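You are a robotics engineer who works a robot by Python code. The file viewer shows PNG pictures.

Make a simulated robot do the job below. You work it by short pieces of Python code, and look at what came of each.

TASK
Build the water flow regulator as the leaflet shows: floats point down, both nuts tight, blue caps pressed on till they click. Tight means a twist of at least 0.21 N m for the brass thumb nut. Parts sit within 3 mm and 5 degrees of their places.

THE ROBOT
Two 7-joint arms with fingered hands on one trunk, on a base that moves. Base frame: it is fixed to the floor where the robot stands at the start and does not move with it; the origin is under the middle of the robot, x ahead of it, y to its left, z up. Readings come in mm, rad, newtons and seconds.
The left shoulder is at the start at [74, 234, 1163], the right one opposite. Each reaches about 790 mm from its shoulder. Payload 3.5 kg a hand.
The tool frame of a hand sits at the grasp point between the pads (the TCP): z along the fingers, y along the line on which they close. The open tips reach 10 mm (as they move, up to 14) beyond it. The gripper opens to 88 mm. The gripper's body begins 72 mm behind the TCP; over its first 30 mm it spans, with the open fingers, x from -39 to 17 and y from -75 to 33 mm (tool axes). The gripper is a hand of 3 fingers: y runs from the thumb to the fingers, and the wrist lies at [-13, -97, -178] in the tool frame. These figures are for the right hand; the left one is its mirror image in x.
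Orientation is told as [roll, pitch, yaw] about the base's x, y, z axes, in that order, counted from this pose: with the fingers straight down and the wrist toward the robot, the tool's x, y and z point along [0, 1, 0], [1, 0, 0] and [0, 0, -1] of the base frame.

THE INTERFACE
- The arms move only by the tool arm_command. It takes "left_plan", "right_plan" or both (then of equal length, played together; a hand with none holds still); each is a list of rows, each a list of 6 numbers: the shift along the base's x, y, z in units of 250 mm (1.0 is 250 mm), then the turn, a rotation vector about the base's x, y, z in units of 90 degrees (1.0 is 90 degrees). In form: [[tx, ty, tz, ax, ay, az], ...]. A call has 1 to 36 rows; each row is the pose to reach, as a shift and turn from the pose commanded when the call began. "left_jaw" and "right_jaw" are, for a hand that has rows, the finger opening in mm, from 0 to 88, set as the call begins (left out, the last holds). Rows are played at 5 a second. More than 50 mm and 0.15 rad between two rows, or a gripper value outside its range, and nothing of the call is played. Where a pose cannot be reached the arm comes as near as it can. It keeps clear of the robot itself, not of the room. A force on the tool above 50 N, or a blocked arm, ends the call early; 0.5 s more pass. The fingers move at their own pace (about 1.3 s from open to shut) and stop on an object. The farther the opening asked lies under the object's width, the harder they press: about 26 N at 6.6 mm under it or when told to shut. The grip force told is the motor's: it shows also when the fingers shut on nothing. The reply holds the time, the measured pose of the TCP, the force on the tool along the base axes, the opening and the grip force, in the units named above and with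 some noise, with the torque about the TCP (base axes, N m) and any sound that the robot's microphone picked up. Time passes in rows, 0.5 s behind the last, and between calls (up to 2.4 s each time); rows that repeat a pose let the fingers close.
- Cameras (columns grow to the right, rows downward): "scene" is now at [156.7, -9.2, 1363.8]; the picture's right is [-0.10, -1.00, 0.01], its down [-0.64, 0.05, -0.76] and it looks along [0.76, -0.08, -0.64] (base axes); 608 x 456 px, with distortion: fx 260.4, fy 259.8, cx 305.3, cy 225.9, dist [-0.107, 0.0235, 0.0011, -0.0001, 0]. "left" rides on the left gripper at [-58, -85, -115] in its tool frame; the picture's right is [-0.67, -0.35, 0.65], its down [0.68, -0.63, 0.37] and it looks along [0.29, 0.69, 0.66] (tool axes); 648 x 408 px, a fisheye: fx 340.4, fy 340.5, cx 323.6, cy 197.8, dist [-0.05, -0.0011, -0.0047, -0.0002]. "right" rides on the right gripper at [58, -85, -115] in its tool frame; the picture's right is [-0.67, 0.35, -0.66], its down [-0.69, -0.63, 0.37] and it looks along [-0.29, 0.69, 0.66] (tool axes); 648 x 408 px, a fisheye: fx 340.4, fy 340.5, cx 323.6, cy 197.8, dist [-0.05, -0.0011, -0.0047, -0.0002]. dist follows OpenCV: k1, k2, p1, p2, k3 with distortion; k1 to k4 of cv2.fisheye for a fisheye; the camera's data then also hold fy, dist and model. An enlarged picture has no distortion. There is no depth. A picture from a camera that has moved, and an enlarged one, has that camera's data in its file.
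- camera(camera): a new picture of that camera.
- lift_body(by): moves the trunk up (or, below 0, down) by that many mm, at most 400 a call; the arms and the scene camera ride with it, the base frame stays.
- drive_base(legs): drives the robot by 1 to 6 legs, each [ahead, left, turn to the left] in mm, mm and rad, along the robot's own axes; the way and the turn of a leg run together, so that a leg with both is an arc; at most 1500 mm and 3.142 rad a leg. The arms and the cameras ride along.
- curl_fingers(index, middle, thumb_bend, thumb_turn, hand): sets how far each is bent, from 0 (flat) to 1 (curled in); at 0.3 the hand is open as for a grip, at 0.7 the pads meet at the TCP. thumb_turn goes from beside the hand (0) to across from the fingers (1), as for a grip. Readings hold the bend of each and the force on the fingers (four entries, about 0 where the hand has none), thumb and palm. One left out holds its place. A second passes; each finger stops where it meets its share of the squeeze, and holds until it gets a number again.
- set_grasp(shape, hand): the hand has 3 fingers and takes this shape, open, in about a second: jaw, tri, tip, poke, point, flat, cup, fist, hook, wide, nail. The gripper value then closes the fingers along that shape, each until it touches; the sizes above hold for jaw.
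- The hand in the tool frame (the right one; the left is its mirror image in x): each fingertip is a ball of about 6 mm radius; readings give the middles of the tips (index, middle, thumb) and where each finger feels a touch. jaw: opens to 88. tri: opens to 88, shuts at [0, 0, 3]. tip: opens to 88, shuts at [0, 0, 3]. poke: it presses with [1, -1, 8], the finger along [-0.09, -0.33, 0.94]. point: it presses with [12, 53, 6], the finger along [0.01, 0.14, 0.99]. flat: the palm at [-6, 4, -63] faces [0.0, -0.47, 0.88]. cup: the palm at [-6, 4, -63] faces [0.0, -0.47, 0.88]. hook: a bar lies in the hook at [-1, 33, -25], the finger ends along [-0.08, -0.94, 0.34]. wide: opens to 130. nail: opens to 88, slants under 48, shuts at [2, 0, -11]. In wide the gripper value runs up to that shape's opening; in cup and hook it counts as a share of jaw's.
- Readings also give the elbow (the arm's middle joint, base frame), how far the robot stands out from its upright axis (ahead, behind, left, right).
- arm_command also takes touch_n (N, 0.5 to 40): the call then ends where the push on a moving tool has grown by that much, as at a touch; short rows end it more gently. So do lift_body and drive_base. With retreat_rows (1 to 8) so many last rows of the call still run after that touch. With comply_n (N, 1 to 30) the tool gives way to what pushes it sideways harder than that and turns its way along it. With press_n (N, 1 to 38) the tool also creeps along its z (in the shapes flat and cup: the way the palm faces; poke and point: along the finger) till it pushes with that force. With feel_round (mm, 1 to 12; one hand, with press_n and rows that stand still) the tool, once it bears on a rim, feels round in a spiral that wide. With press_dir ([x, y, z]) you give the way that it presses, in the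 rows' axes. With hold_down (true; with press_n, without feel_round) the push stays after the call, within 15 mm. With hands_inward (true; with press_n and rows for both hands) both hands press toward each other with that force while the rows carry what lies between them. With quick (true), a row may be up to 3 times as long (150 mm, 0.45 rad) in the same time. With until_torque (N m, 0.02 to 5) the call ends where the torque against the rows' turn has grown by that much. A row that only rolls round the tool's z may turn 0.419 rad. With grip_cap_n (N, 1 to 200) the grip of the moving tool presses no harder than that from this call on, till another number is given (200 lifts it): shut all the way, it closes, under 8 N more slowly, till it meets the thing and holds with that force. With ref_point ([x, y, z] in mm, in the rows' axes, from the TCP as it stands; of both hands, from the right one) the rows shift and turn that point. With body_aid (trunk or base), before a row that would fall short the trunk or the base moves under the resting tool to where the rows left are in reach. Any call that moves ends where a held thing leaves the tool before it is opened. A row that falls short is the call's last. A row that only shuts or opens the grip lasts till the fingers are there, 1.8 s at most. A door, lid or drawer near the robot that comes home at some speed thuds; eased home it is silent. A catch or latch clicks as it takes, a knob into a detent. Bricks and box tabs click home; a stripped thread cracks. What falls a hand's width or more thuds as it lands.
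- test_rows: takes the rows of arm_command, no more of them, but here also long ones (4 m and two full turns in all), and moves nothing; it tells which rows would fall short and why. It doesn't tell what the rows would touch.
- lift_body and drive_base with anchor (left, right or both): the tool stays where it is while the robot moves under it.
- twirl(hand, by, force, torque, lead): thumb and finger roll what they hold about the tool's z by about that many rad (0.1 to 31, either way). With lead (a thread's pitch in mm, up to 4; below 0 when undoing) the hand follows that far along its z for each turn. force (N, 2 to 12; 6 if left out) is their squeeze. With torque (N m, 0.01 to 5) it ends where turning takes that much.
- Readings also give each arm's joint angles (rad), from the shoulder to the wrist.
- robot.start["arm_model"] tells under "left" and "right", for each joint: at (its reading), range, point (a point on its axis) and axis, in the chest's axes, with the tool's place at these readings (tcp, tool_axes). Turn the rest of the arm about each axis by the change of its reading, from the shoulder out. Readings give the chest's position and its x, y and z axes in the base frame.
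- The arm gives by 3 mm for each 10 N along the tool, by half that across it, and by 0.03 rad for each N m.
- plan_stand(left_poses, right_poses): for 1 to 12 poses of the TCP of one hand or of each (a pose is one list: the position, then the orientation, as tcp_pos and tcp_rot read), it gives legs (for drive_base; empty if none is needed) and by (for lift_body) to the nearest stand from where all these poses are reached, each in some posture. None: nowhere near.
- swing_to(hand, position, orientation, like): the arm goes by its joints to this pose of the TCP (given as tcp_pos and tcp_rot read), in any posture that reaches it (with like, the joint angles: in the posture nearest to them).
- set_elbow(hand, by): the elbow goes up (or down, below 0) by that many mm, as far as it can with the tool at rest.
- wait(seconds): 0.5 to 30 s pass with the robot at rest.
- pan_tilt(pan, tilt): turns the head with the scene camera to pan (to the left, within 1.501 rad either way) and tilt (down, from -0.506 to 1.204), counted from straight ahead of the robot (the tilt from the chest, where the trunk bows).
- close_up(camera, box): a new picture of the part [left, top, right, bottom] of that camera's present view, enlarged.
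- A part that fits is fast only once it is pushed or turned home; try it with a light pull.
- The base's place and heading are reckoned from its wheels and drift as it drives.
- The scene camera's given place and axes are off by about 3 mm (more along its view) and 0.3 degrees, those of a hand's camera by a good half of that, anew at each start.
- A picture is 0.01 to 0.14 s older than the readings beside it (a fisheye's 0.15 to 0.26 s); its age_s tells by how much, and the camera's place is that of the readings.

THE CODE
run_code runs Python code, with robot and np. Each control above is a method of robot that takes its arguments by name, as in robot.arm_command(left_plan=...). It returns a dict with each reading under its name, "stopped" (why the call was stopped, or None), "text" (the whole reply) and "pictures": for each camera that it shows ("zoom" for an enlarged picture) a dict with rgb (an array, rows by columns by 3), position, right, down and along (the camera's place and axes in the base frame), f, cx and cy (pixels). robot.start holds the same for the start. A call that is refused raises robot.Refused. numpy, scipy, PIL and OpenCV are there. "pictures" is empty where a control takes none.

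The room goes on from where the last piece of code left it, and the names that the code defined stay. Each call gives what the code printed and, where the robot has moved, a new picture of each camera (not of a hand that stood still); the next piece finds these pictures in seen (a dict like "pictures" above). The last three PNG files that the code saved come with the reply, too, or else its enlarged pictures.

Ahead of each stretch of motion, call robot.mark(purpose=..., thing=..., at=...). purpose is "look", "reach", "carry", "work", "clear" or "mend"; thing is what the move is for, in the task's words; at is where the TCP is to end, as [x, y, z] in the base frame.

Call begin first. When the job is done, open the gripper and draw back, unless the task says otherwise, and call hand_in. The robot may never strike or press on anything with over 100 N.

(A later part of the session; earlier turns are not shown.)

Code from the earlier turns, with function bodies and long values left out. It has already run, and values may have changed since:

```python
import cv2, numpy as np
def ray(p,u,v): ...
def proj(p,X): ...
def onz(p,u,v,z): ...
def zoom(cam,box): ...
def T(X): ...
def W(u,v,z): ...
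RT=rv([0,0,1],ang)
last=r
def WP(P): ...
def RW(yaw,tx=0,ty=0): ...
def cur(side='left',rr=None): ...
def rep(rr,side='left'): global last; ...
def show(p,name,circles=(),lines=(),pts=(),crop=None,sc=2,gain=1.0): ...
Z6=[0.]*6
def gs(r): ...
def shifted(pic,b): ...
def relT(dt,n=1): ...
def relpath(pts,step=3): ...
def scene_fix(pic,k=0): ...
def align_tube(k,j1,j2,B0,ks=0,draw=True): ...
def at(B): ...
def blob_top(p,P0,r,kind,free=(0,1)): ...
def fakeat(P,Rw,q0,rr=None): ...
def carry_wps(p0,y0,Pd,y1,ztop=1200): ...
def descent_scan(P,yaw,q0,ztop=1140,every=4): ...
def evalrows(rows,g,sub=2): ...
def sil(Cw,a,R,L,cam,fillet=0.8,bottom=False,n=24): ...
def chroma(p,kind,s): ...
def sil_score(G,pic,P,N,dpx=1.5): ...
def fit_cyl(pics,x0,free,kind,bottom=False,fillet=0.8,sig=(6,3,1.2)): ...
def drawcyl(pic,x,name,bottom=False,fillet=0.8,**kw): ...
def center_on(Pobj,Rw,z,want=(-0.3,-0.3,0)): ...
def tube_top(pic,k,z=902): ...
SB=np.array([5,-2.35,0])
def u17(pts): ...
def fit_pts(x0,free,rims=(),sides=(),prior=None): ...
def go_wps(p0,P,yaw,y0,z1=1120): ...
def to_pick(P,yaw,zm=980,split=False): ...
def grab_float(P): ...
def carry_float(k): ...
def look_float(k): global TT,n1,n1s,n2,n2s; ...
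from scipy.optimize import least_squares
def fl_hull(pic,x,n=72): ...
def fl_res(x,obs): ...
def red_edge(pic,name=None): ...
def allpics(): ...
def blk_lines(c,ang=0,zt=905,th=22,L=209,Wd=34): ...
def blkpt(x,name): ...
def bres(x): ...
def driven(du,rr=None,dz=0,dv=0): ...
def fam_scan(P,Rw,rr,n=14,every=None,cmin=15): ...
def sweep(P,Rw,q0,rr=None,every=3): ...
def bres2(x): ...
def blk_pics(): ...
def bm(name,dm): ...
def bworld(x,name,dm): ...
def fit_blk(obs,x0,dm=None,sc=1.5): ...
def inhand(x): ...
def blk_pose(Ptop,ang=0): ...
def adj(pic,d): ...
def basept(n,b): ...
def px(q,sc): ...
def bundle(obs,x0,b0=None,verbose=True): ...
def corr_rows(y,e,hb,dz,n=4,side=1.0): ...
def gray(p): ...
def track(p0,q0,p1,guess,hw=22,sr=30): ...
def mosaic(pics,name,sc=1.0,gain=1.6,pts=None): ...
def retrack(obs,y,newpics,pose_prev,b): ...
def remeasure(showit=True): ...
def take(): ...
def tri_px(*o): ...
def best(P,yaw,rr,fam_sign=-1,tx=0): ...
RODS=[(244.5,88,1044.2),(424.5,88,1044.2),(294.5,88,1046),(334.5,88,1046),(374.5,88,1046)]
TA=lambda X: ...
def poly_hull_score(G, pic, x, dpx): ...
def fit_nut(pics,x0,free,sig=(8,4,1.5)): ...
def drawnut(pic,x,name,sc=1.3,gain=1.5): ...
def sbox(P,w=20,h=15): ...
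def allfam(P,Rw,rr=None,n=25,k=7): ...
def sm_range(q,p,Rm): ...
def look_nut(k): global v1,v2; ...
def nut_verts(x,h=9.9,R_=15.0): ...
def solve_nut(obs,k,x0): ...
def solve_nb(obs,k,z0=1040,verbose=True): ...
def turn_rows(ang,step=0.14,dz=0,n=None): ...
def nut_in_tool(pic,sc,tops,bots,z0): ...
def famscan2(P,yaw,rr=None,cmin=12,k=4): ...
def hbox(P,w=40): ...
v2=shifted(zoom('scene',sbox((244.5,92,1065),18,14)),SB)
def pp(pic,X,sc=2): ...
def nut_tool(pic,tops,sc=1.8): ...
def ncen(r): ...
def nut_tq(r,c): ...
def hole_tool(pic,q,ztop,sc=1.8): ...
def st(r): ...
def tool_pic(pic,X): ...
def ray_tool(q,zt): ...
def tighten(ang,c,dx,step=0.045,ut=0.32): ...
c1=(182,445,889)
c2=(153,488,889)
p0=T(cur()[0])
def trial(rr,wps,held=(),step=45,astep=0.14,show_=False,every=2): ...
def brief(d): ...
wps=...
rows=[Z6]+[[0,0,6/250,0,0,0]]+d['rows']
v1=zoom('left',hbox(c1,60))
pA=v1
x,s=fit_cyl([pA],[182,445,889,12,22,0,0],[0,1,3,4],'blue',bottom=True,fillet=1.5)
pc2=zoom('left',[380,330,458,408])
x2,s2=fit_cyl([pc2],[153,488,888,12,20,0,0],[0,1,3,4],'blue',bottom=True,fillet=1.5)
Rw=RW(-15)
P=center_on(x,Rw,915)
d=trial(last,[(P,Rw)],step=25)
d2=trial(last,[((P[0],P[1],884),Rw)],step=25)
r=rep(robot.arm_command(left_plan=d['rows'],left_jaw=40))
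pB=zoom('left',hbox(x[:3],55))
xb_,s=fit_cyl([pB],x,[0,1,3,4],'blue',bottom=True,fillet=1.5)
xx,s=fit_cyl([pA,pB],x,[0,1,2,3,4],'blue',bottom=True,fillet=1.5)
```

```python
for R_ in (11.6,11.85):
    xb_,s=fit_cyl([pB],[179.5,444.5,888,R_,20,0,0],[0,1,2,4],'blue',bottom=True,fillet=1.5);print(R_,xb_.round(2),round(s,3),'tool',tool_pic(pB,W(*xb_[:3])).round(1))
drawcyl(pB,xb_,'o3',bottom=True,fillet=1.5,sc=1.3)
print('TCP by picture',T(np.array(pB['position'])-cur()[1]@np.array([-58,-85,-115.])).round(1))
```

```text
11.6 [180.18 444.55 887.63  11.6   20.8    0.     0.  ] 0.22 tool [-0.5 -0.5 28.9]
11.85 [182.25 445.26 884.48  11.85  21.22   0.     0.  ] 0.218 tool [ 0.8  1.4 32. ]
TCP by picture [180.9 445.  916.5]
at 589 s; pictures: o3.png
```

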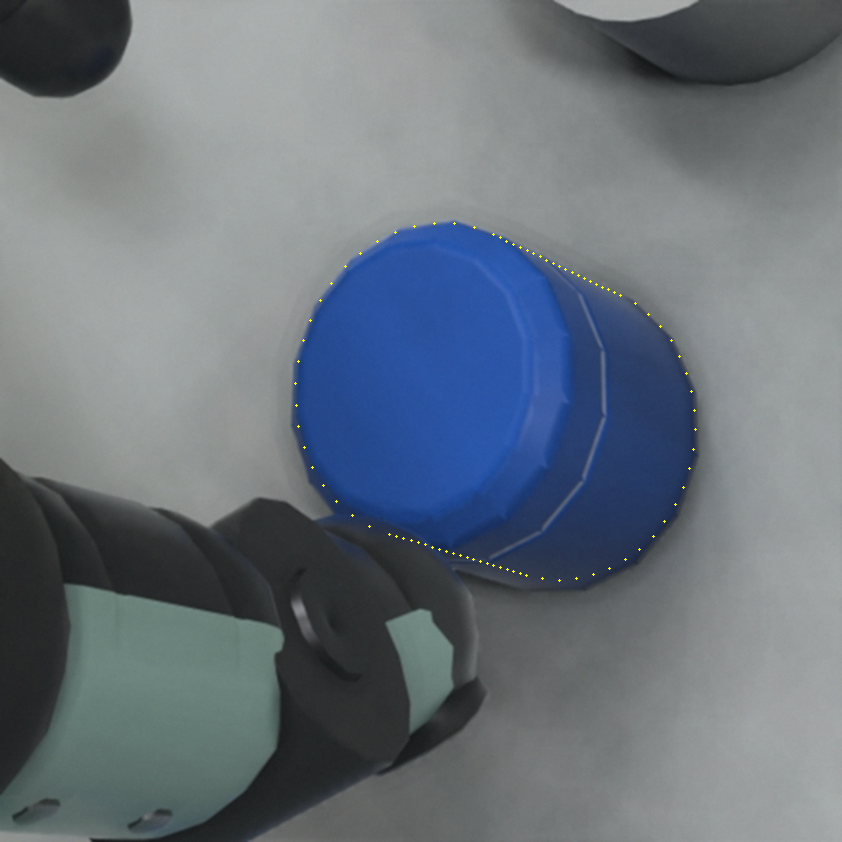

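```python
dt=np.array([0.6,-0.9,33.0])
robot.mark(purpose='reach',thing='blue cap',at=[float(a) for a in cur()[0]+cur()[1]@dt])
rows=[relT(dt*[1,1,f],1)[0] for f in (0.25,0.6,0.88,1)]
r=rep(robot.arm_command(left_plan=rows,left_jaw=36))
pC=zoom('left',[290,200,450,360]);show(pC,'o1',sc=1.5,gain=1.3)
```

```text
t 590.0 stop: None | TCP [179.2 447.9 882.5] rpy [ -0.2   0.2 -15.1] | F [ 0.3  0.8 -0.8] Tq [ 0.009  0.005 -0.03 ] | w 34.8 g 0.1
   elbow [  65.  332. 1305.] q [0.375, 1.367, -1.946, 0.934, 0.728, 0.956, 0.405] clear(leaf,wall) [73. 45.] chest [ -26.4 -194.8 1381.7]
    ["left joints allow a turn about the tool's z of: [0.524, -1.396]"]
at 590 s; pictures: scene, left, o1.png
```

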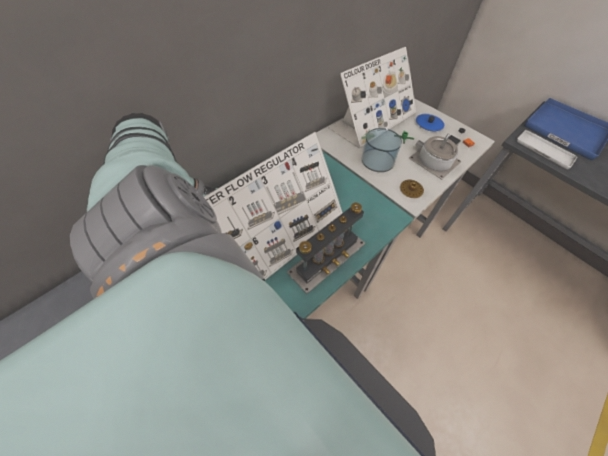

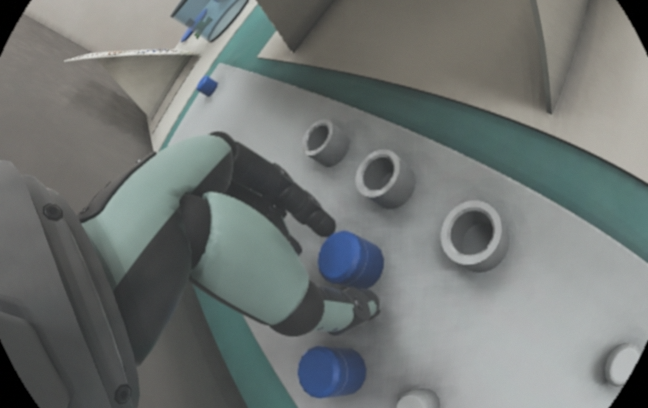

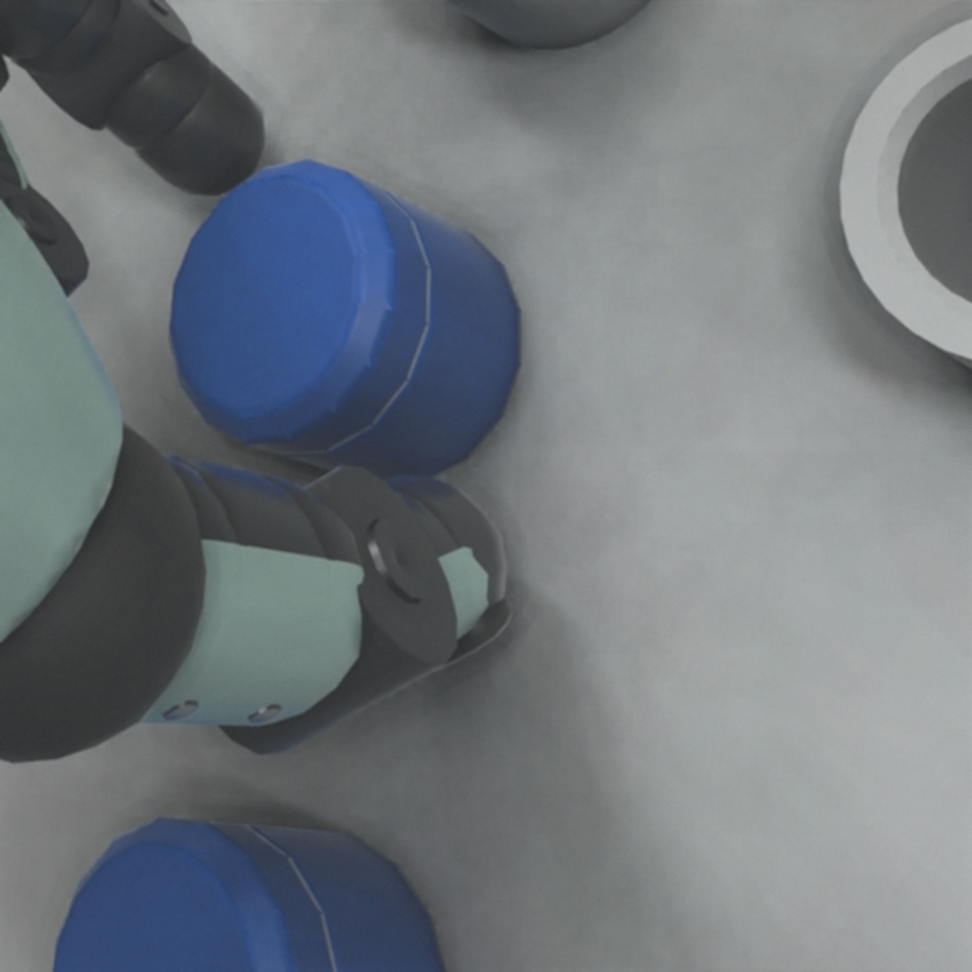

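```python
def cap_tool(pic,z0=-4,tilt=False,R_=11.85,L=20.3,name='o3'):
    c0=T(np.array(pic['position'])+cur()[1]@(np.array([0,0,z0])-np.array([-58,-85,-115.])))
    xq,s=fit_cyl([pic],[*c0,R_,L,0,0],[0,1,2]+([5,6] if tilt else []),'blue',bottom=True,fillet=1.5,sig=(10,6,3,1.2))
    print('cap',xq.round(3),round(s,3),'in tool',tool_pic(pic,W(*xq[:3])).round(1));drawcyl(pic,xq,name,bottom=True,fillet=1.5,sc=1.3);return xq
xq=cap_tool(pC)
```

```text
cap [179.405 443.444 887.568  11.85   20.3     0.      0.   ] 0.229 in tool [-1.9  0.2 -3.4]
at 590 s; pictures: o3.png
```

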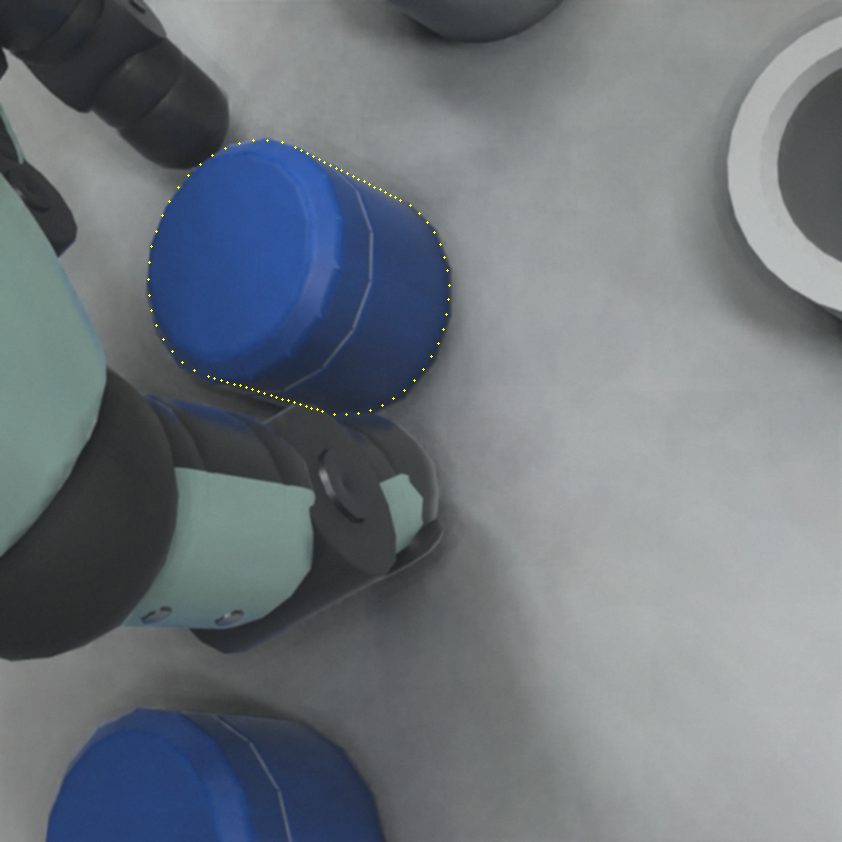

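```python
x=relT([-0.8,0,0.5],1)
r=rep(robot.arm_command(left_plan=x*6,left_jaw=0,grip_cap_n=9));gs(r);st(r)
pC=zoom('left',[290,200,450,360]);show(pC,'o1',sc=1.5,gain=1.3)
p0=T(cur()[0])
for yend in (-80,-90):
  for ymid in (-60,-75):
    wps=[(p0+[0,0,50],None),((184,443,1070),RW(-17)),((205,390,1168),RW(-42)),((245,270,1185),RW(ymid)),((288,140,1140),RW(yend)),((293,90,1085),RW(yend))]
    print(yend,ymid,brief(trial(last,wps)))
```

```text
t 592.2 stop: None | TCP [178.7 447.7 882.6] rpy [ -0.2   0.2 -15.1] | F [0.8 0.5 0. ] Tq [-0.015 -0.033 -0.02 ] | w 17.5 g 8.7
   elbow [  65.  332. 1305.] q [0.374, 1.37, -1.946, 0.939, 0.731, 0.953, 0.403] clear(leaf,wall) [73. 45.] chest [ -26.3 -194.7 1381.7]
    ["left joints allow a turn about the tool's z of: [0.524, -1.396]"]
   tips [[-0.7, 15.0, 3.4], [6.7, -3.3, -48.4], [0.6, -14.7, 1.7]] F [7.2, 0.0, 0.1, 0.0, 7.3, 0.0] touch [[-1.0, 11.5, 2.9], None, [-1.9, -10.2, 2.1]]
   tool F [ 0.7  0.6 -0. ] Tz -0.02 mean F [ 0.  -0.3  0. ]
-80 -60 {'n': 17, 'leaf': 79, 'wall': 45, 'lim': np.float64(0.34), 'err': 2, 'q': array([ 0.68,  1.63, -1.17,  2.17, -1.33,  0.73,  1.87]), 'elb': array([  87.,  340., 1404.]), 'dq': np.float64(0.24)}
-80 -75 {'n': 18, 'leaf': 79, 'wall': 45, 'lim': np.float64(0.34), 'err': 2, 'q': array([ 0.73,  1.63, -1.23,  2.17, -1.31,  0.72,  1.87]), 'elb': array([  90.,  339., 1408.]), 'dq': np.float64(0.24)}
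-90 -60 {'n': 18, 'leaf': 79, 'wall': 45, 'lim': np.float64(0.34), 'err': 2, 'q': array([ 0.7 ,  1.58, -1.16,  2.11, -1.31,  0.89,  1.65]), 'elb': array([  98.,  338., 1396.]), 'dq': np.float64(0.24)}
-90 -75 {'n': 18, 'leaf': 79, 'wall': 45, 'lim': np.float64(0.37), 'err': 2, 'q': array([ 0.74,  1.59, -1.21,  2.11, -1.29,  0.88,  1.64]), 'elb': array([ 100.,  337., 1400.]), 'dq': np.float64(0.24)}
at 592 s; pictures: scene, left, o1.png
```

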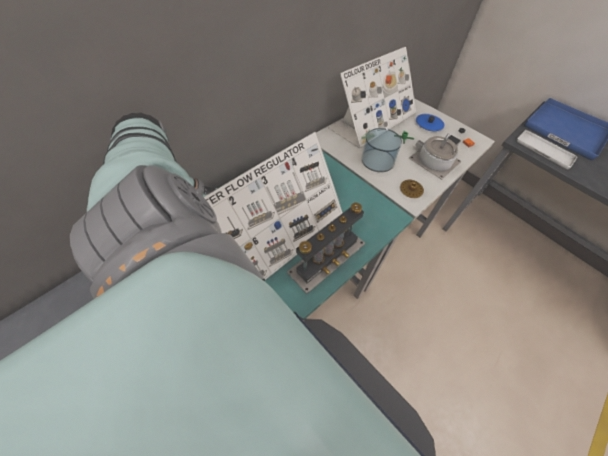

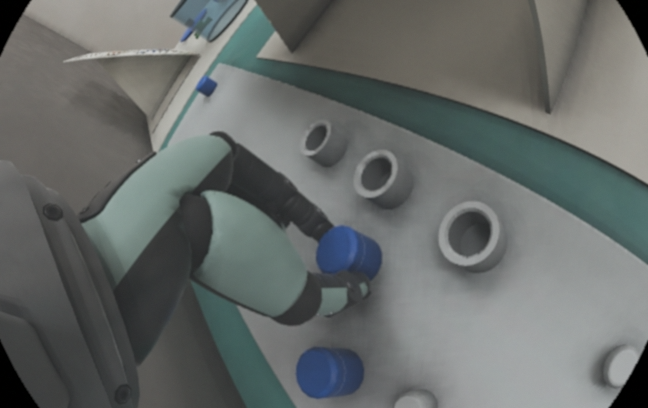

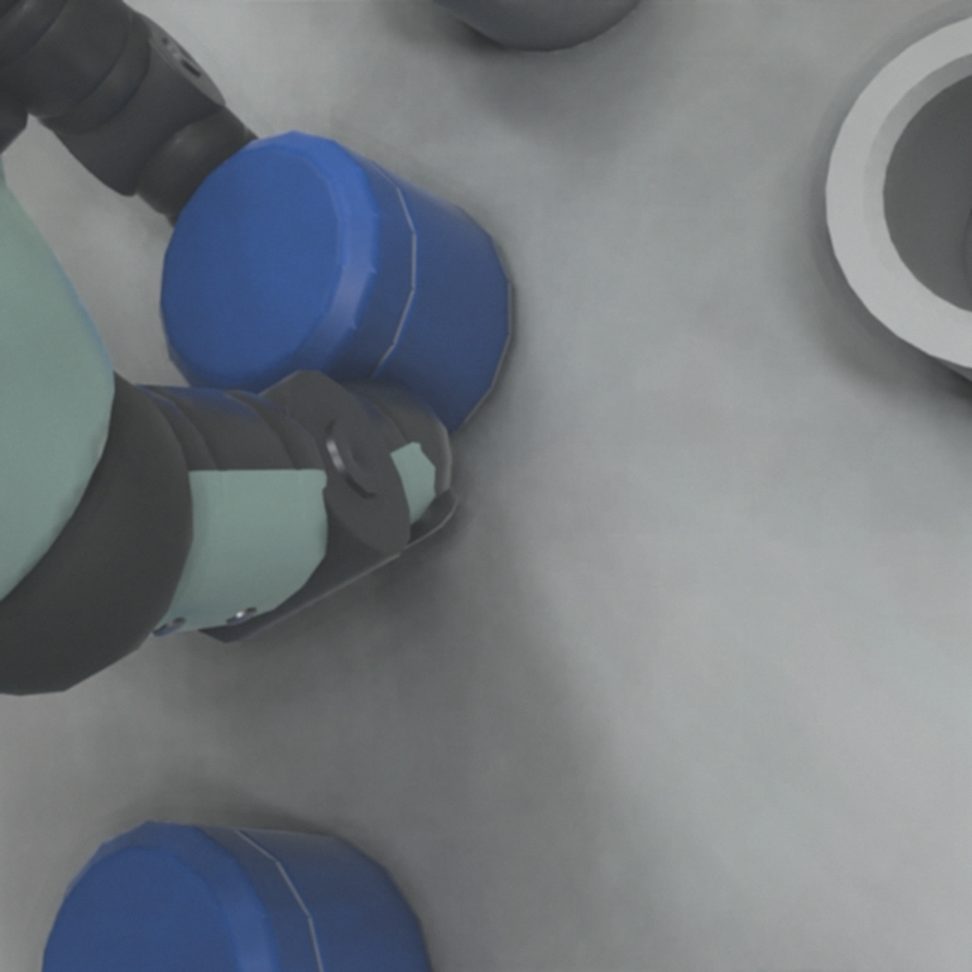

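```python
wps=[(p0+[0,0,50],None),((184,443,1070),RW(-17)),((205,390,1168),RW(-42)),((245,270,1187),RW(-66)),((288,140,1140),RW(-80)),((293.5,90,1077),RW(-80))]
d=trial(last,wps,held=[((0,0,8),16)],show_=True,every=3,step=42);print(brief(d))
rows=[[0,0,6/250,0,0,0]]+d['rows']
robot.mark(purpose='carry',thing='blue cap',at=[float(a) for a in WP((293.5,90,1049))])
r=rep(robot.arm_command(left_plan=rows));gs(r)
def look_cap(k,z=1058):
    global v1,v2
    v1=zoom('left',[290,200,450,360]);show(v1,'o1',sc=1.8,gain=1.4)
    v2=shifted(zoom('scene',sbox((RODS[k][0],88,z),18,14)),SB);show(v2,'o2',sc=2,gain=1.4)
look_cap(2)
```

```text
0 [177. 448. 904.] elb [  62.  340. 1328.] [ 0.41  1.45 -1.95  1.04  0.72  0.92  0.4 ] leaf,wall,rod,held [ 79.  45. 328.  93.] lim 0.62
3 [ 180.  446. 1027.] elb [  25.  342. 1446.] [ 0.64  1.86 -1.97  1.44  0.46  0.8   0.58] leaf,wall,rod,held [ 84.  46. 336. 113.] lim 0.59
6 [ 193.  420. 1139.] elb [ -21.  317. 1512.] [ 0.69  2.15 -1.72  1.61 -0.13  0.93  0.91] leaf,wall,rod,held [ 96.  52. 329.  88.] lim 0.42
9 [ 219.  346. 1181.] elb [ -26.  308. 1528.] [ 0.68  2.21 -1.47  1.78 -0.49  1.09  0.94] leaf,wall,rod,held [ 81. 100. 276.  44.] lim 0.36
12 [ 258.  230. 1182.] elb [  -3.  319. 1514.] [ 0.68  2.11 -1.22  2.04 -0.74  1.01  1.19] leaf,wall,rod,held [ 90. 200. 194.  70.] lim 0.46
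15 [ 289.  125. 1128.] elb [  60.  340. 1444.] [ 0.7   1.78 -1.13  2.16 -1.12  0.84  1.66] leaf,wall,rod,held [134. 179. 104.  63.] lim 0.35
17 [ 292.   90. 1078.] elb [  91.  339. 1401.] [ 0.69  1.61 -1.21  2.15 -1.33  0.72  1.87] leaf,wall,rod,held [128. 180.  57.   4.] lim 0.36
rows 18 worst leaf,wall,rod/held,limit [79.04 45.14  4.08  0.35]
{'n': 18, 'leaf': 79, 'wall': 45, 'lim': np.float64(0.35), 'err': 2, 'q': array([ 0.69,  1.61, -1.21,  2.15, -1.33,  0.72,  1.87]), 'elb': array([  91.,  339., 1401.]), 'dq': np.float64(0.23)}
t 597.1 stop: None | TCP [ 294.    89.  1077.3] rpy [  0.4  -0.5 -79.9] | F [-0.1 -0.2 -0.4] Tq [-0.019 -0.046  0.   ] | w 18.3 g 9.2
   elbow [  94.  341. 1405.] q [0.714, 1.627, -1.241, 2.164, -1.316, 0.689, 1.862] clear(leaf,wall) [128. 180.] chest [ -24.9 -195.  1379.2]
    ["left joints allow a turn about the tool's z of: [4.014, -0.175]"]
   tips [[-0.9, 11.7, 3.0], [6.8, -2.5, -48.2], [-0.9, -13.4, 2.3]] F [6.7, 0.1, 0.0, 0.0, 6.8, 0.0] touch [[-2.0, 10.5, 2.2], None, [-1.7, -10.9, 0.6]]
at 597 s; pictures: scene, left, o1.png, o2.png
```

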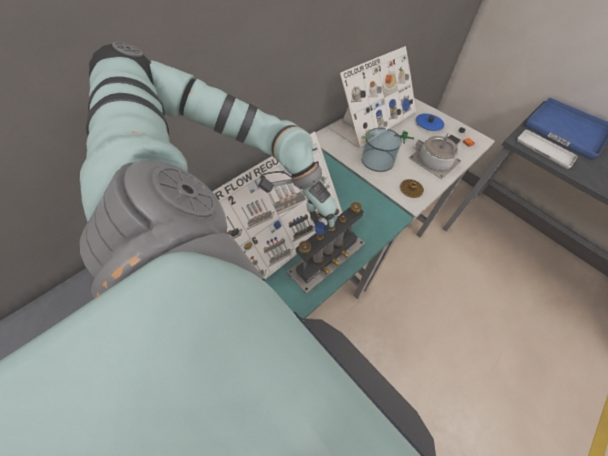

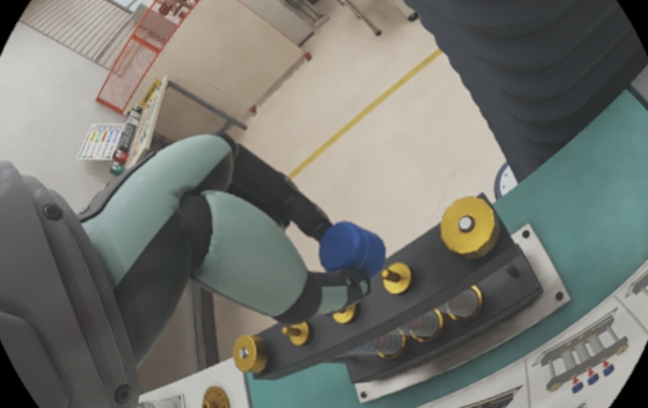

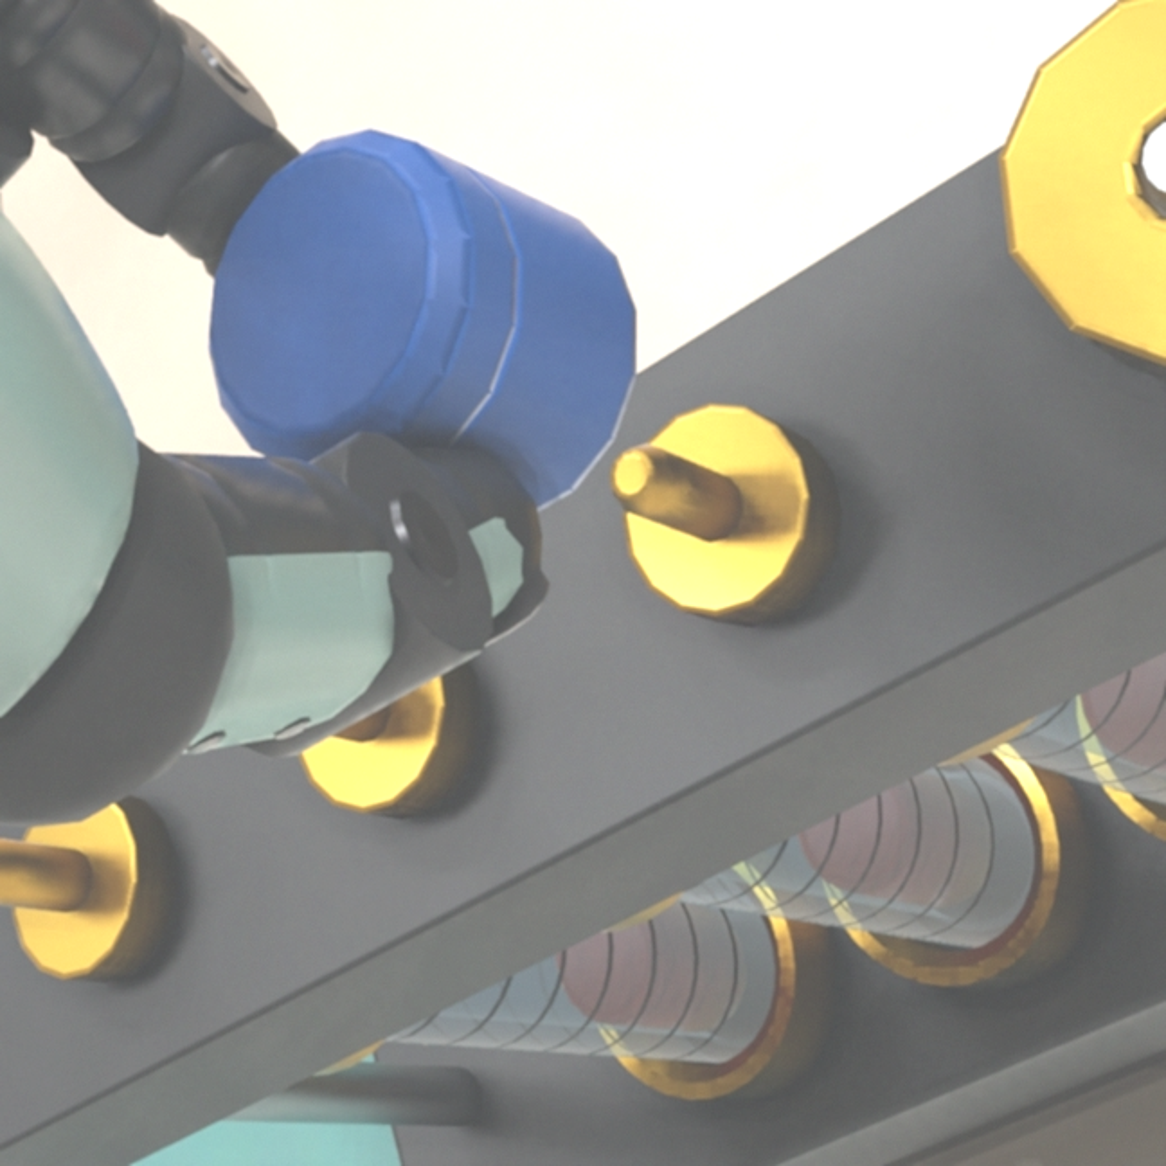

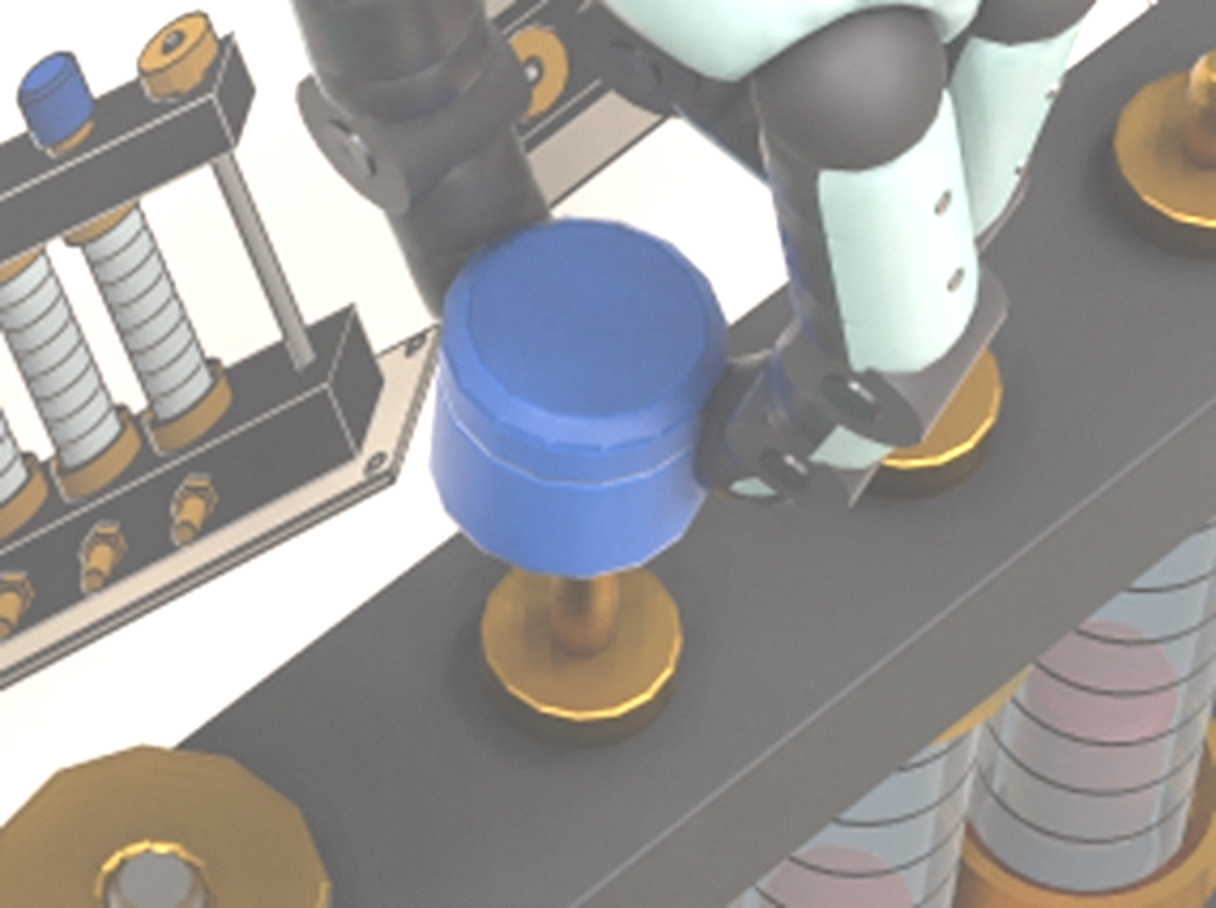

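```python
def pin(pic,q,sc,X):
    "shift the camera across its ray so that X shows at pixel q"
    o_,r_=ray(pic,*px(q,sc));r_=r_/np.linalg.norm(r_);d=X-o_;sh=d-r_*(d@r_)
    p=dict(pic);p['position']=np.array(pic['position'])+sh;print('  cam shift',(RT.T@sh).round(1));return p
def ell_centre(pic,pts,sc,z):
    P=np.array([T(onz(pic,*px(q,sc),z))[:2] for q in pts])
    o=least_squares(lambda y:np.linalg.norm(P-y[:2],axis=1)-y[2],np.r_[P.mean(0),10]);print('  collar',o.x.round(2),'rms',o.fun.std().round(2))
    return (np.array(proj(pic,W(o.x[0],o.x[1],z))).ravel()+.5)*sc-.5
def solve_cap(k,hp,sp,x0=None,R_=11.85,L=20.3):
    S=np.array([RODS[k][0],88,1032.5])
    qh=ell_centre(v1,hp,1.8,1032.5) if len(hp)>2 else hp;qs_=ell_centre(v2,sp,2,1032.5) if len(sp)>2 else sp
    a=pin(v1,qh,1.8,WP(S));b=pin(v2,qs_,2,WP(S))
    c0=T(np.array(a['position'])+cur()[1]@(np.array([-1.5,1,-4])-np.array([-58,-85,-115.])))
    xq,s=fit_cyl([a,b],[*c0,R_,L,0,0] if x0 is None else x0,[0,1,2,5,6],'blue',bottom=True,fillet=1.5,sig=(12,7,3,1.2))
    ax=np.array([xq[5],xq[6],1.]);ax/=np.linalg.norm(ax);m=xq[:3]-ax*L
    print('cap top',xq[:3].round(2),'lean deg (u,v)',np.degrees(xq[5:7]).round(1),'score',round(s,3),'mouth rel spindle tip',(m-[S[0],S[1],1046]).round(2))
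    drawcyl(a,xq,'o1',bottom=True,fillet=1.5,sc=1.8);drawcyl(b,xq,'o2',bottom=True,fillet=1.5,sc=2)
    print('tip px hand',pp(a,W(S[0],88,1046),1.8))
    return xq,ax,m-[S[0],S[1],1046],a,b
hp=[(712,405),(745,408),(775,425),(797,455),(808,495),(803,538),(783,577),(752,603),(716,615),(683,608),(652,586),(632,552),(680,416)]
sp=[(481,640),(487,606),(510,572),(683,635),(676,600),(652,570),(673,668),(650,697),(617,714),(582,719),(545,712),(512,694),(490,668)]
xq,ax,off,a,b=solve_cap(2,hp,sp)
```

```text
collar [290.21  89.34   8.69] rms 0.05
  collar [291.46  87.53   8.95] rms 0.11
  cam shift [ 3.5 -0.5  1.8]
  cam shift [ 2.5 -0.1  1.1]
cap top [ 290.55   86.94 1087.14] lean deg (u,v) [-3.4  7.1] score 0.162 mouth rel spindle tip [-2.77 -3.56 21.03]
tip px hand [628. 473.]
at 597 s; pictures: o1.png, o2.png
```

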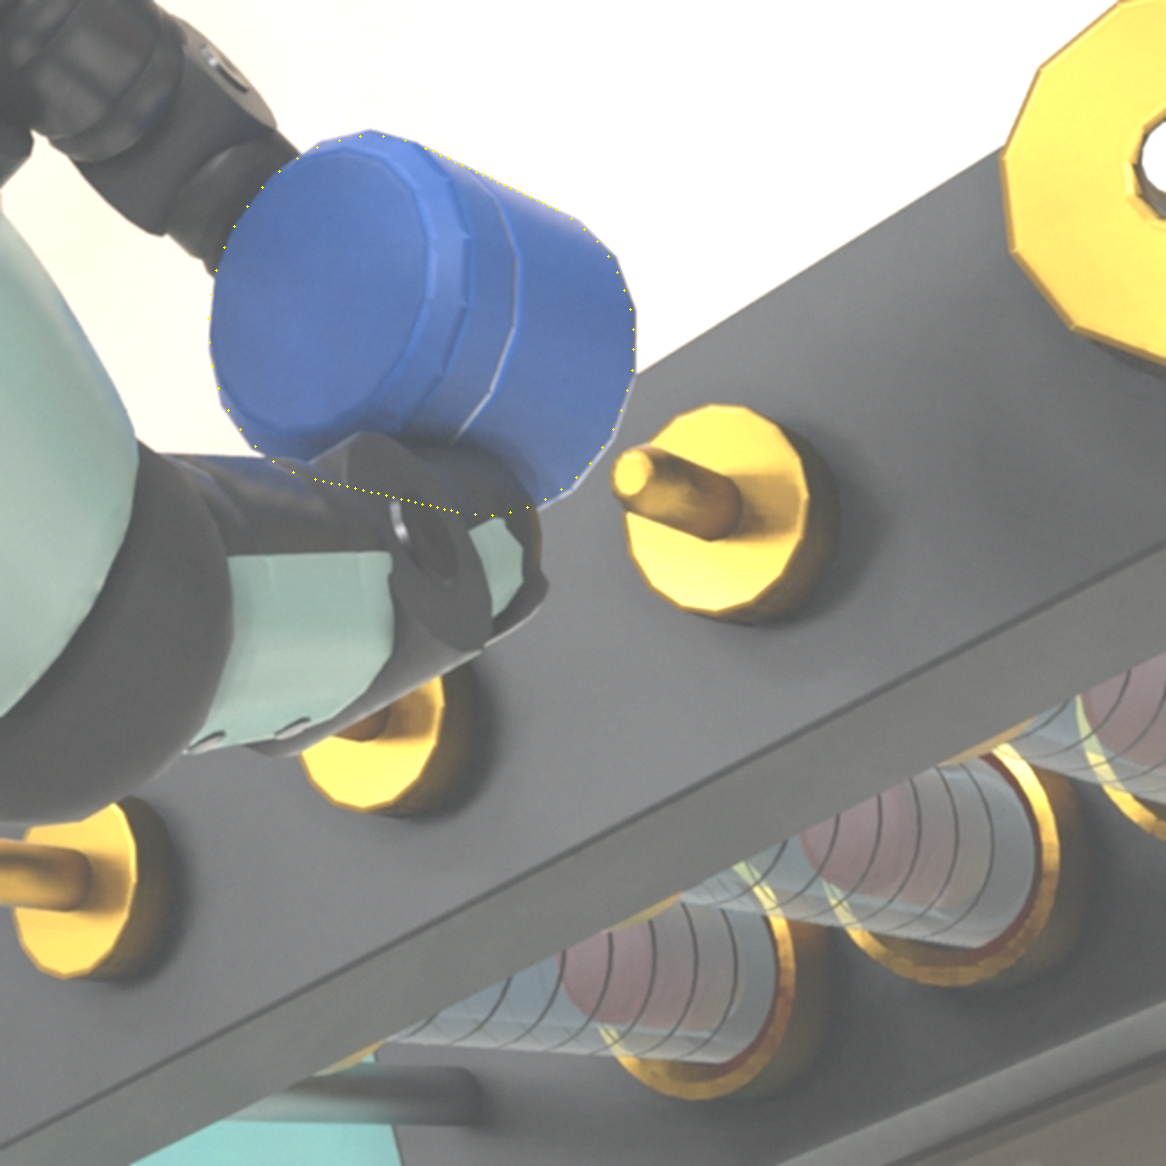

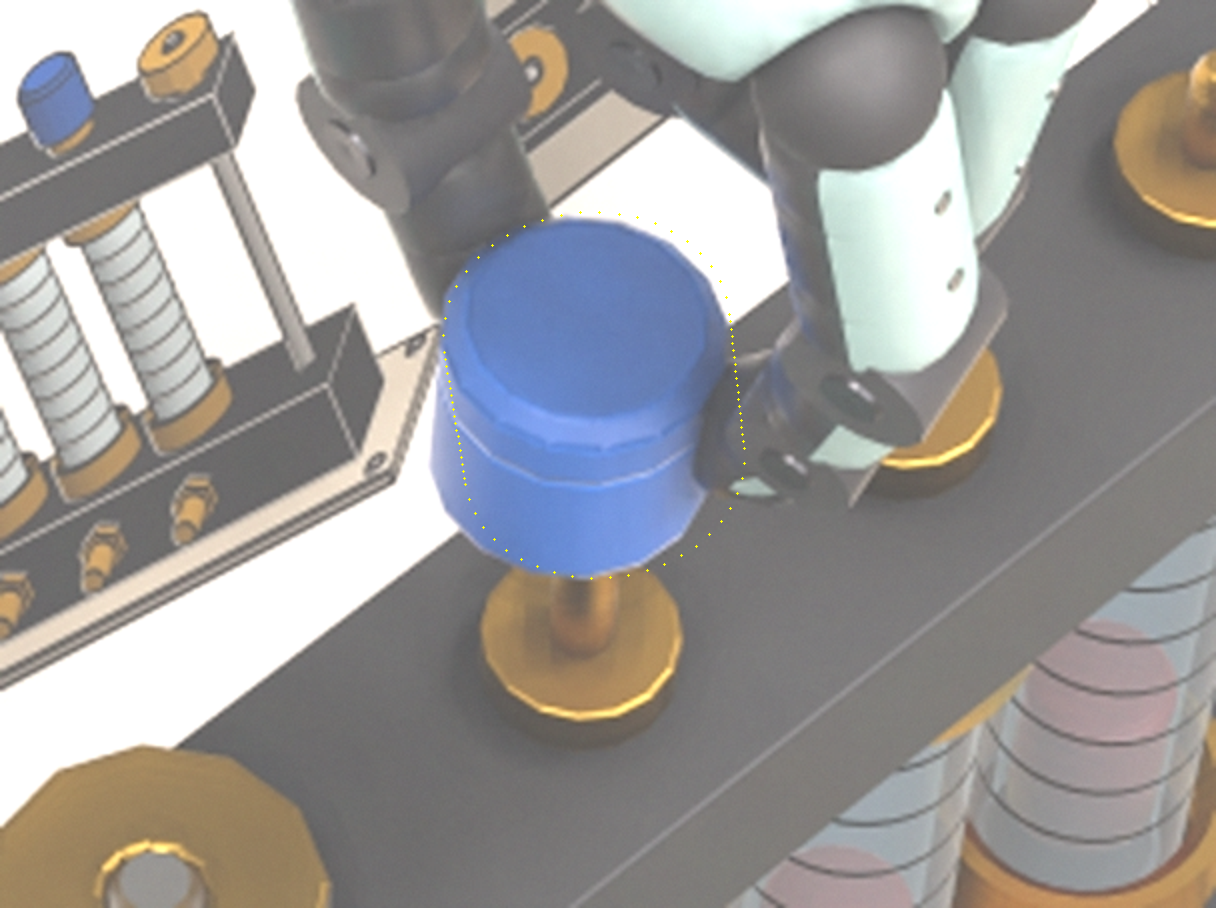

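```python
def solve_cap(k,hp,sp,R_=11.85,L=20.3):
    S=np.array([RODS[k][0],88,1032.5])
    qh=ell_centre(v1,hp,1.8,1032.5) if len(hp)>2 else hp;qs_=ell_centre(v2,sp,2,1032.5) if len(sp)>2 else sp
    a=pin(v1,qh,1.8,WP(S));b=pin(v2,qs_,2,WP(S))
    c0=T(np.array(a['position'])+cur()[1]@(np.array([-2,1.5,-4])-np.array([-58,-85,-115.])))
    xa,sa=fit_cyl([a],[*c0,R_,L,0,0],[0,1,2,5,6],'blue',bottom=True,fillet=1.5,sig=(12,7,3,1.2))
    m=chroma(b,'blue',2)
    best_=None
    for dz in (-5,0,5):
      for du in (-2,2):
        xb,sb=fit_cyl([b],[xa[0]+du,xa[1]-du,xa[2]+dz,R_,L,0,0],[0,1,3,5,6],'blue',bottom=True,fillet=1.5,sig=(14,7,3,1.5))
        if best_ is None or sb>best_[1]: best_=(xb,sb)
    xb,sb=best_
    print('hand',xa.round(2),round(sa,3),'scene',xb.round(2),round(sb,3))
    drawcyl(a,xa,'o1',bottom=True,fillet=1.5,sc=1.8);drawcyl(b,xb,'o2',bottom=True,fillet=1.5,sc=2)
    ns=[];ds=[];mm=[]
    for p,x in ((a,xa),(b,xb)):
        ax=np.array([x[5],x[6],1.]);ax/=np.linalg.norm(ax);c=T(p['position']);n=np.cross(x[:3]-c,ax);n/=np.linalg.norm(n);ns.append(n);ds.append(n@c);mm.append((c,x[:3]-ax*L))
    ax=np.cross(*ns);ax/=np.linalg.norm(ax)*np.sign(ax[2])
    out=[]
    for c,mo in mm:
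        d=mo-c;P0=np.linalg.solve(np.array([ns[0],ns[1],[0,0,1]]),[ds[0],ds[1],1060]);t=np.linalg.lstsq(np.c_[ax,-d],c-P0,rcond=None)[0];out.append(P0+ax*t[0])
    m=np.mean(out,0);off=m-[S[0],S[1],1046]
    print('lean deg (u,v)',np.degrees(ax[:2]).round(1),'mouth rel tip',off.round(2),'heights',[round(o[2],1) for o in out],'own leans',np.degrees(xa[5:7]).round(1),np.degrees(xb[5:7]).round(1))
    return ax,off
ax,off=solve_cap(2,hp,sp)
```

```text
collar [290.21  89.34   8.69] rms 0.05
  collar [291.46  87.53   8.95] rms 0.11
  cam shift [ 3.5 -0.5  1.8]
  cam shift [ 2.5 -0.1  1.1]
hand [ 293.08   83.46 1084.94   11.85   20.3     0.05   -0.04] 0.27 scene [ 289.72   87.07 1089.94   10.83   20.3     0.14    0.17] 0.32
lean deg (u,v) [-0.5  0.9] mouth rel tip [-4.48 -1.22 20.09] heights [np.float64(1068.8), np.float64(1063.4)] own leans [ 2.6 -2.6] [8.2 9.6]
at 597 s; pictures: o1.png, o2.png
```

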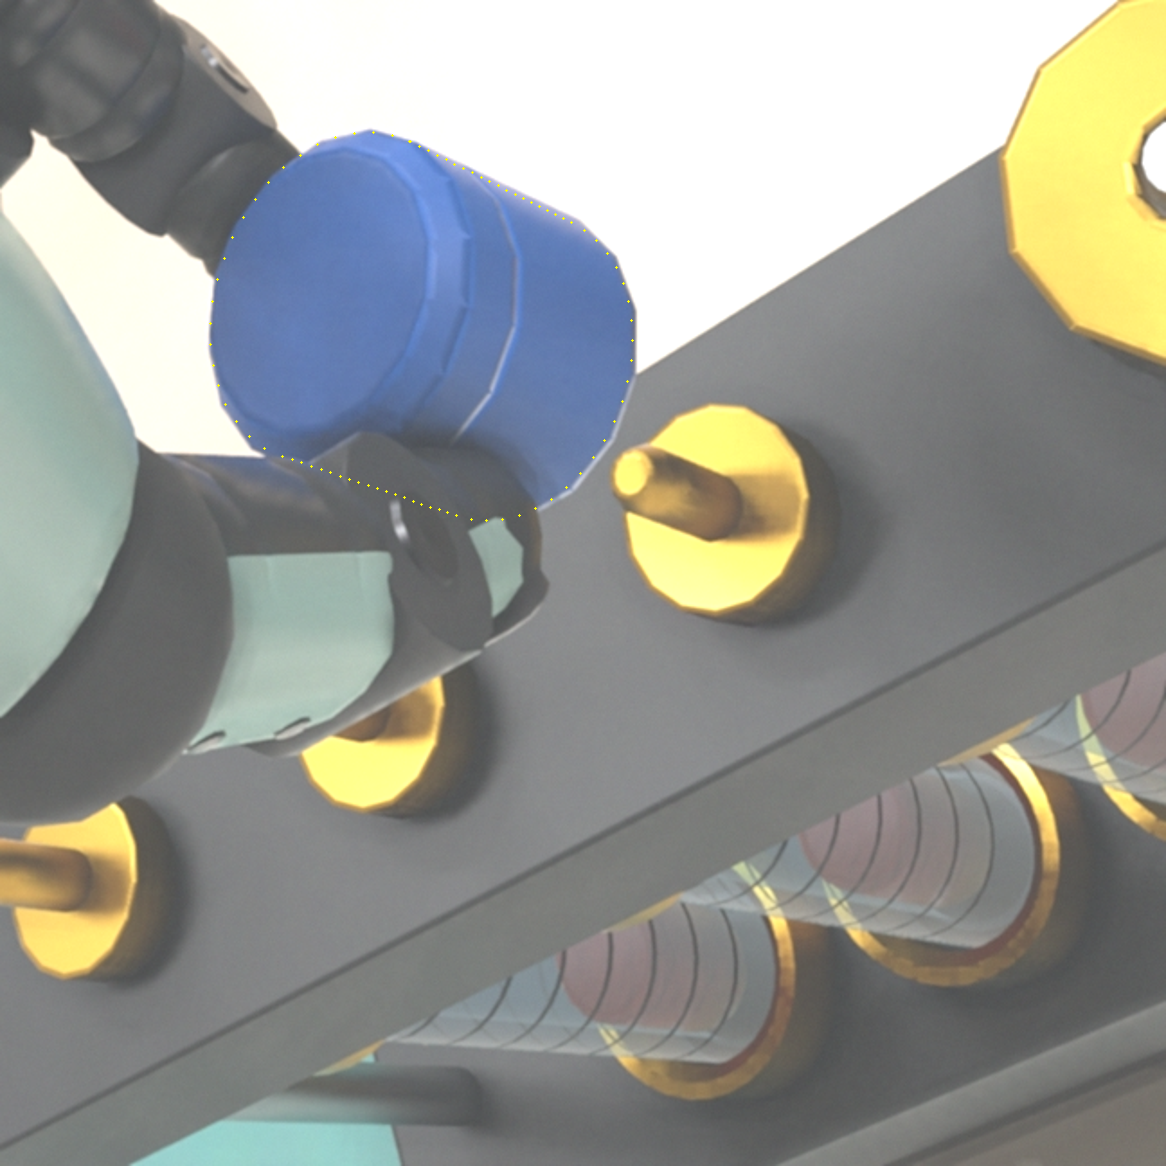

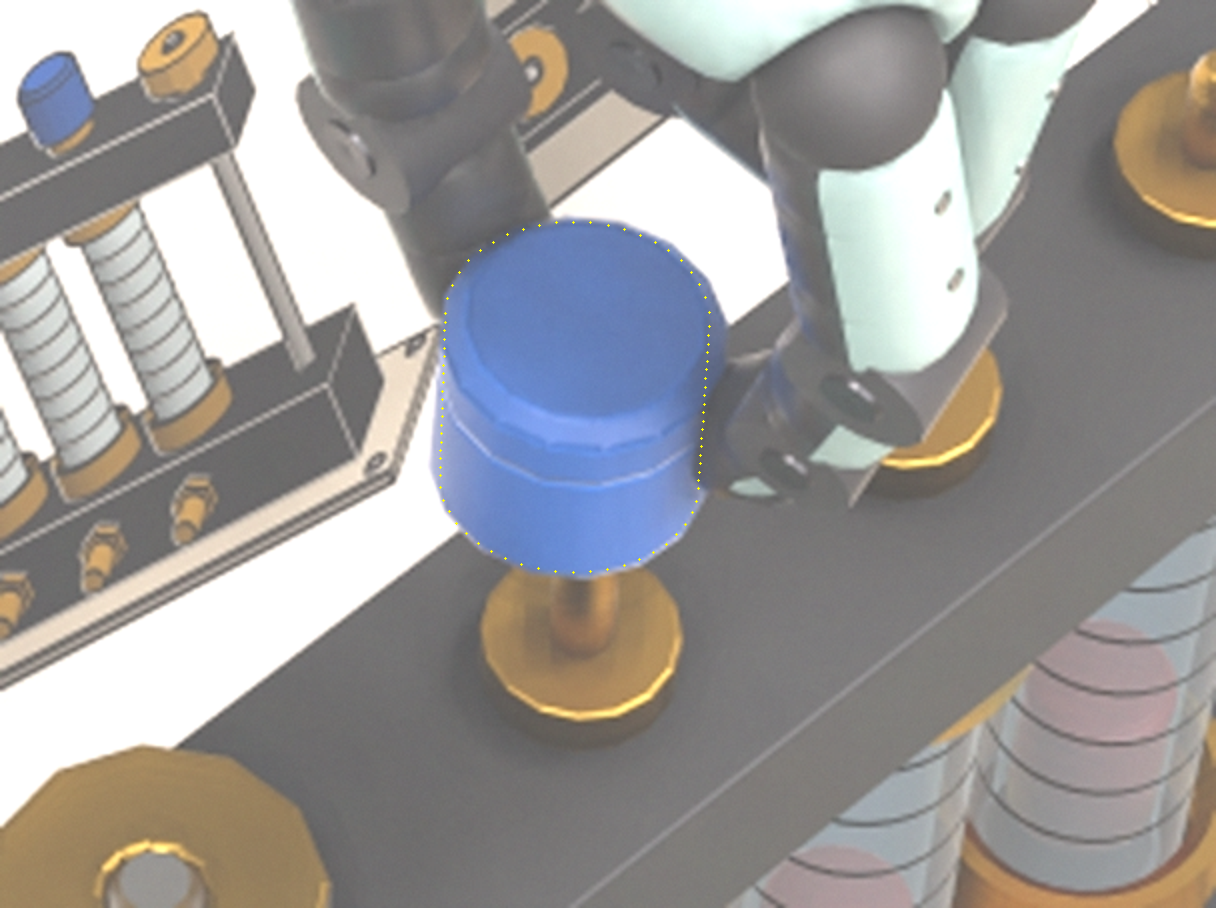

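```python
CD=np.array([9.6,11.8,7.0,20.3,9.0])  # top face r, R, seam depth, length, collar R
def solve_cap2(k,obs,x0,freedim=True,draw=True):
    global CD
    S=np.array([RODS[k][0],88,1032.5]);th=np.linspace(0,2*np.pi,48,endpoint=False)
    def ringres(p,c,ax,Rr,q,sc):
        o_,r_=ray(p,*px(q,sc));o_=T(o_);r_=RT.T@r_;t=((c-o_)@ax)/(r_@ax);X=o_+r_*t;d=X-c;n=np.linalg.norm(d);e=d/n;tn=np.cross(ax,e)
        nn=np.cross(tn,r_);nn/=np.linalg.norm(nn);return (n-Rr)*abs(e@nn)
    def f(y):
        c=y[:3];ax=np.array([y[3],y[4],1.]);ax/=np.linalg.norm(ax);D=y[11:16] if freedim else CD;out=[]
        for i,(pic,sc,Ob) in enumerate(obs):
            p=adj(pic,np.r_[y[5+3*i:8+3*i],0,0,0])
            for n,qs in Ob.items():
                for q in qs:
                    if n=='top': out.append(0.6*ringres(p,c,ax,D[0],q,sc))
                    elif n=='seam': out.append(ringres(p,c-ax*D[2],ax,D[1],q,sc))
                    elif n=='bot': out.append(ringres(p,c-ax*D[3],ax,D[1],q,sc))
                    elif n=='collar': out.append(ringres(p,S,np.array([0,0,1.]),D[4],q,sc))
                    elif n=='side':
                        o_,r_=ray(p,*px(q,sc));nr=np.cross(RT.T@r_,ax);nr/=np.linalg.norm(nr);out.append(abs((c-T(o_))@nr)-D[1])
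                    elif n=='tip':
                        X=W(S[0],S[1],1045.6);s=np.linalg.norm(X-p['position'])/p['f'];out+=list((np.ravel(proj(p,X))-px(q,sc))*s*0.7)
        return np.r_[out,y[5:11]*0.03,((y[11:16]-CD)*0.05 if freedim else [])]
    o=least_squares(f,np.r_[x0,0,0,np.zeros(6),CD if freedim else []],x_scale='jac');y=o.x
    if freedim: CD=y[11:16].copy()
    ax=np.array([y[3],y[4],1.]);ax/=np.linalg.norm(ax);off=y[:3]-ax*CD[3]-[S[0],S[1],1046]
    J=o.jac;sd=np.sqrt(np.diag(np.linalg.inv(J.T@J)))*o.fun.std()
    print('cap top',y[:3].round(2),'lean deg (u,v)',np.degrees(y[3:5]).round(1),'+-',np.degrees(sd[3:5]).round(1),'cams',y[5:11].round(1),'dims',CD.round(2),'rms',o.fun.std().round(3))
    print('mouth rel spindle tip',off.round(2),'+-',sd[:3].round(2));return ax,off,y
Oh={'top':[(355,151),(395,170),(420,205),(431,255),(425,305),(403,355),(370,398),(330,423)],'seam':[(490,188),(510,222),(519,258),(516,322),(493,393),(455,440)],'bot':[(580,219),(617,257),(635,311),(636,374),(613,440),(574,491),(545,506)],'side':[(445,155),(500,181),(550,204)],'collar':hp,'tip':[(634,473)]}
Os={'top':[(469,318),(480,270),(520,235),(690,272),(707,325),(690,375),(640,408),(585,416),(530,405),(488,368)],'seam':[(441,388),(465,428),(510,465),(555,482),(605,485),(650,474),(690,450)],'bot':[(430,462),(442,510),(480,550),(532,571),(585,576),(635,565),(680,538),(705,497)],'side':[(441,335),(437,380),(432,430),(729,345)],'collar':sp}
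ax,off,y=solve_cap2(2,[(v1,1.8,Oh),(v2,2,Os)],[291,87,1085])
```

```text
cap top [ 290.35   86.18 1088.9 ] lean deg (u,v) [ 1.9 -0.6] +- [0.4 0.3] cams [ 3.1 -0.3  2.   3.3  0.5  0.1] dims [ 9.72 11.78  6.92 20.82  8.87] rms 0.163
mouth rel spindle tip [-4.85 -1.6  22.09] +- [0.11 0.1  0.5 ]
at 597 s; pictures: none, as the robot has not moved
```

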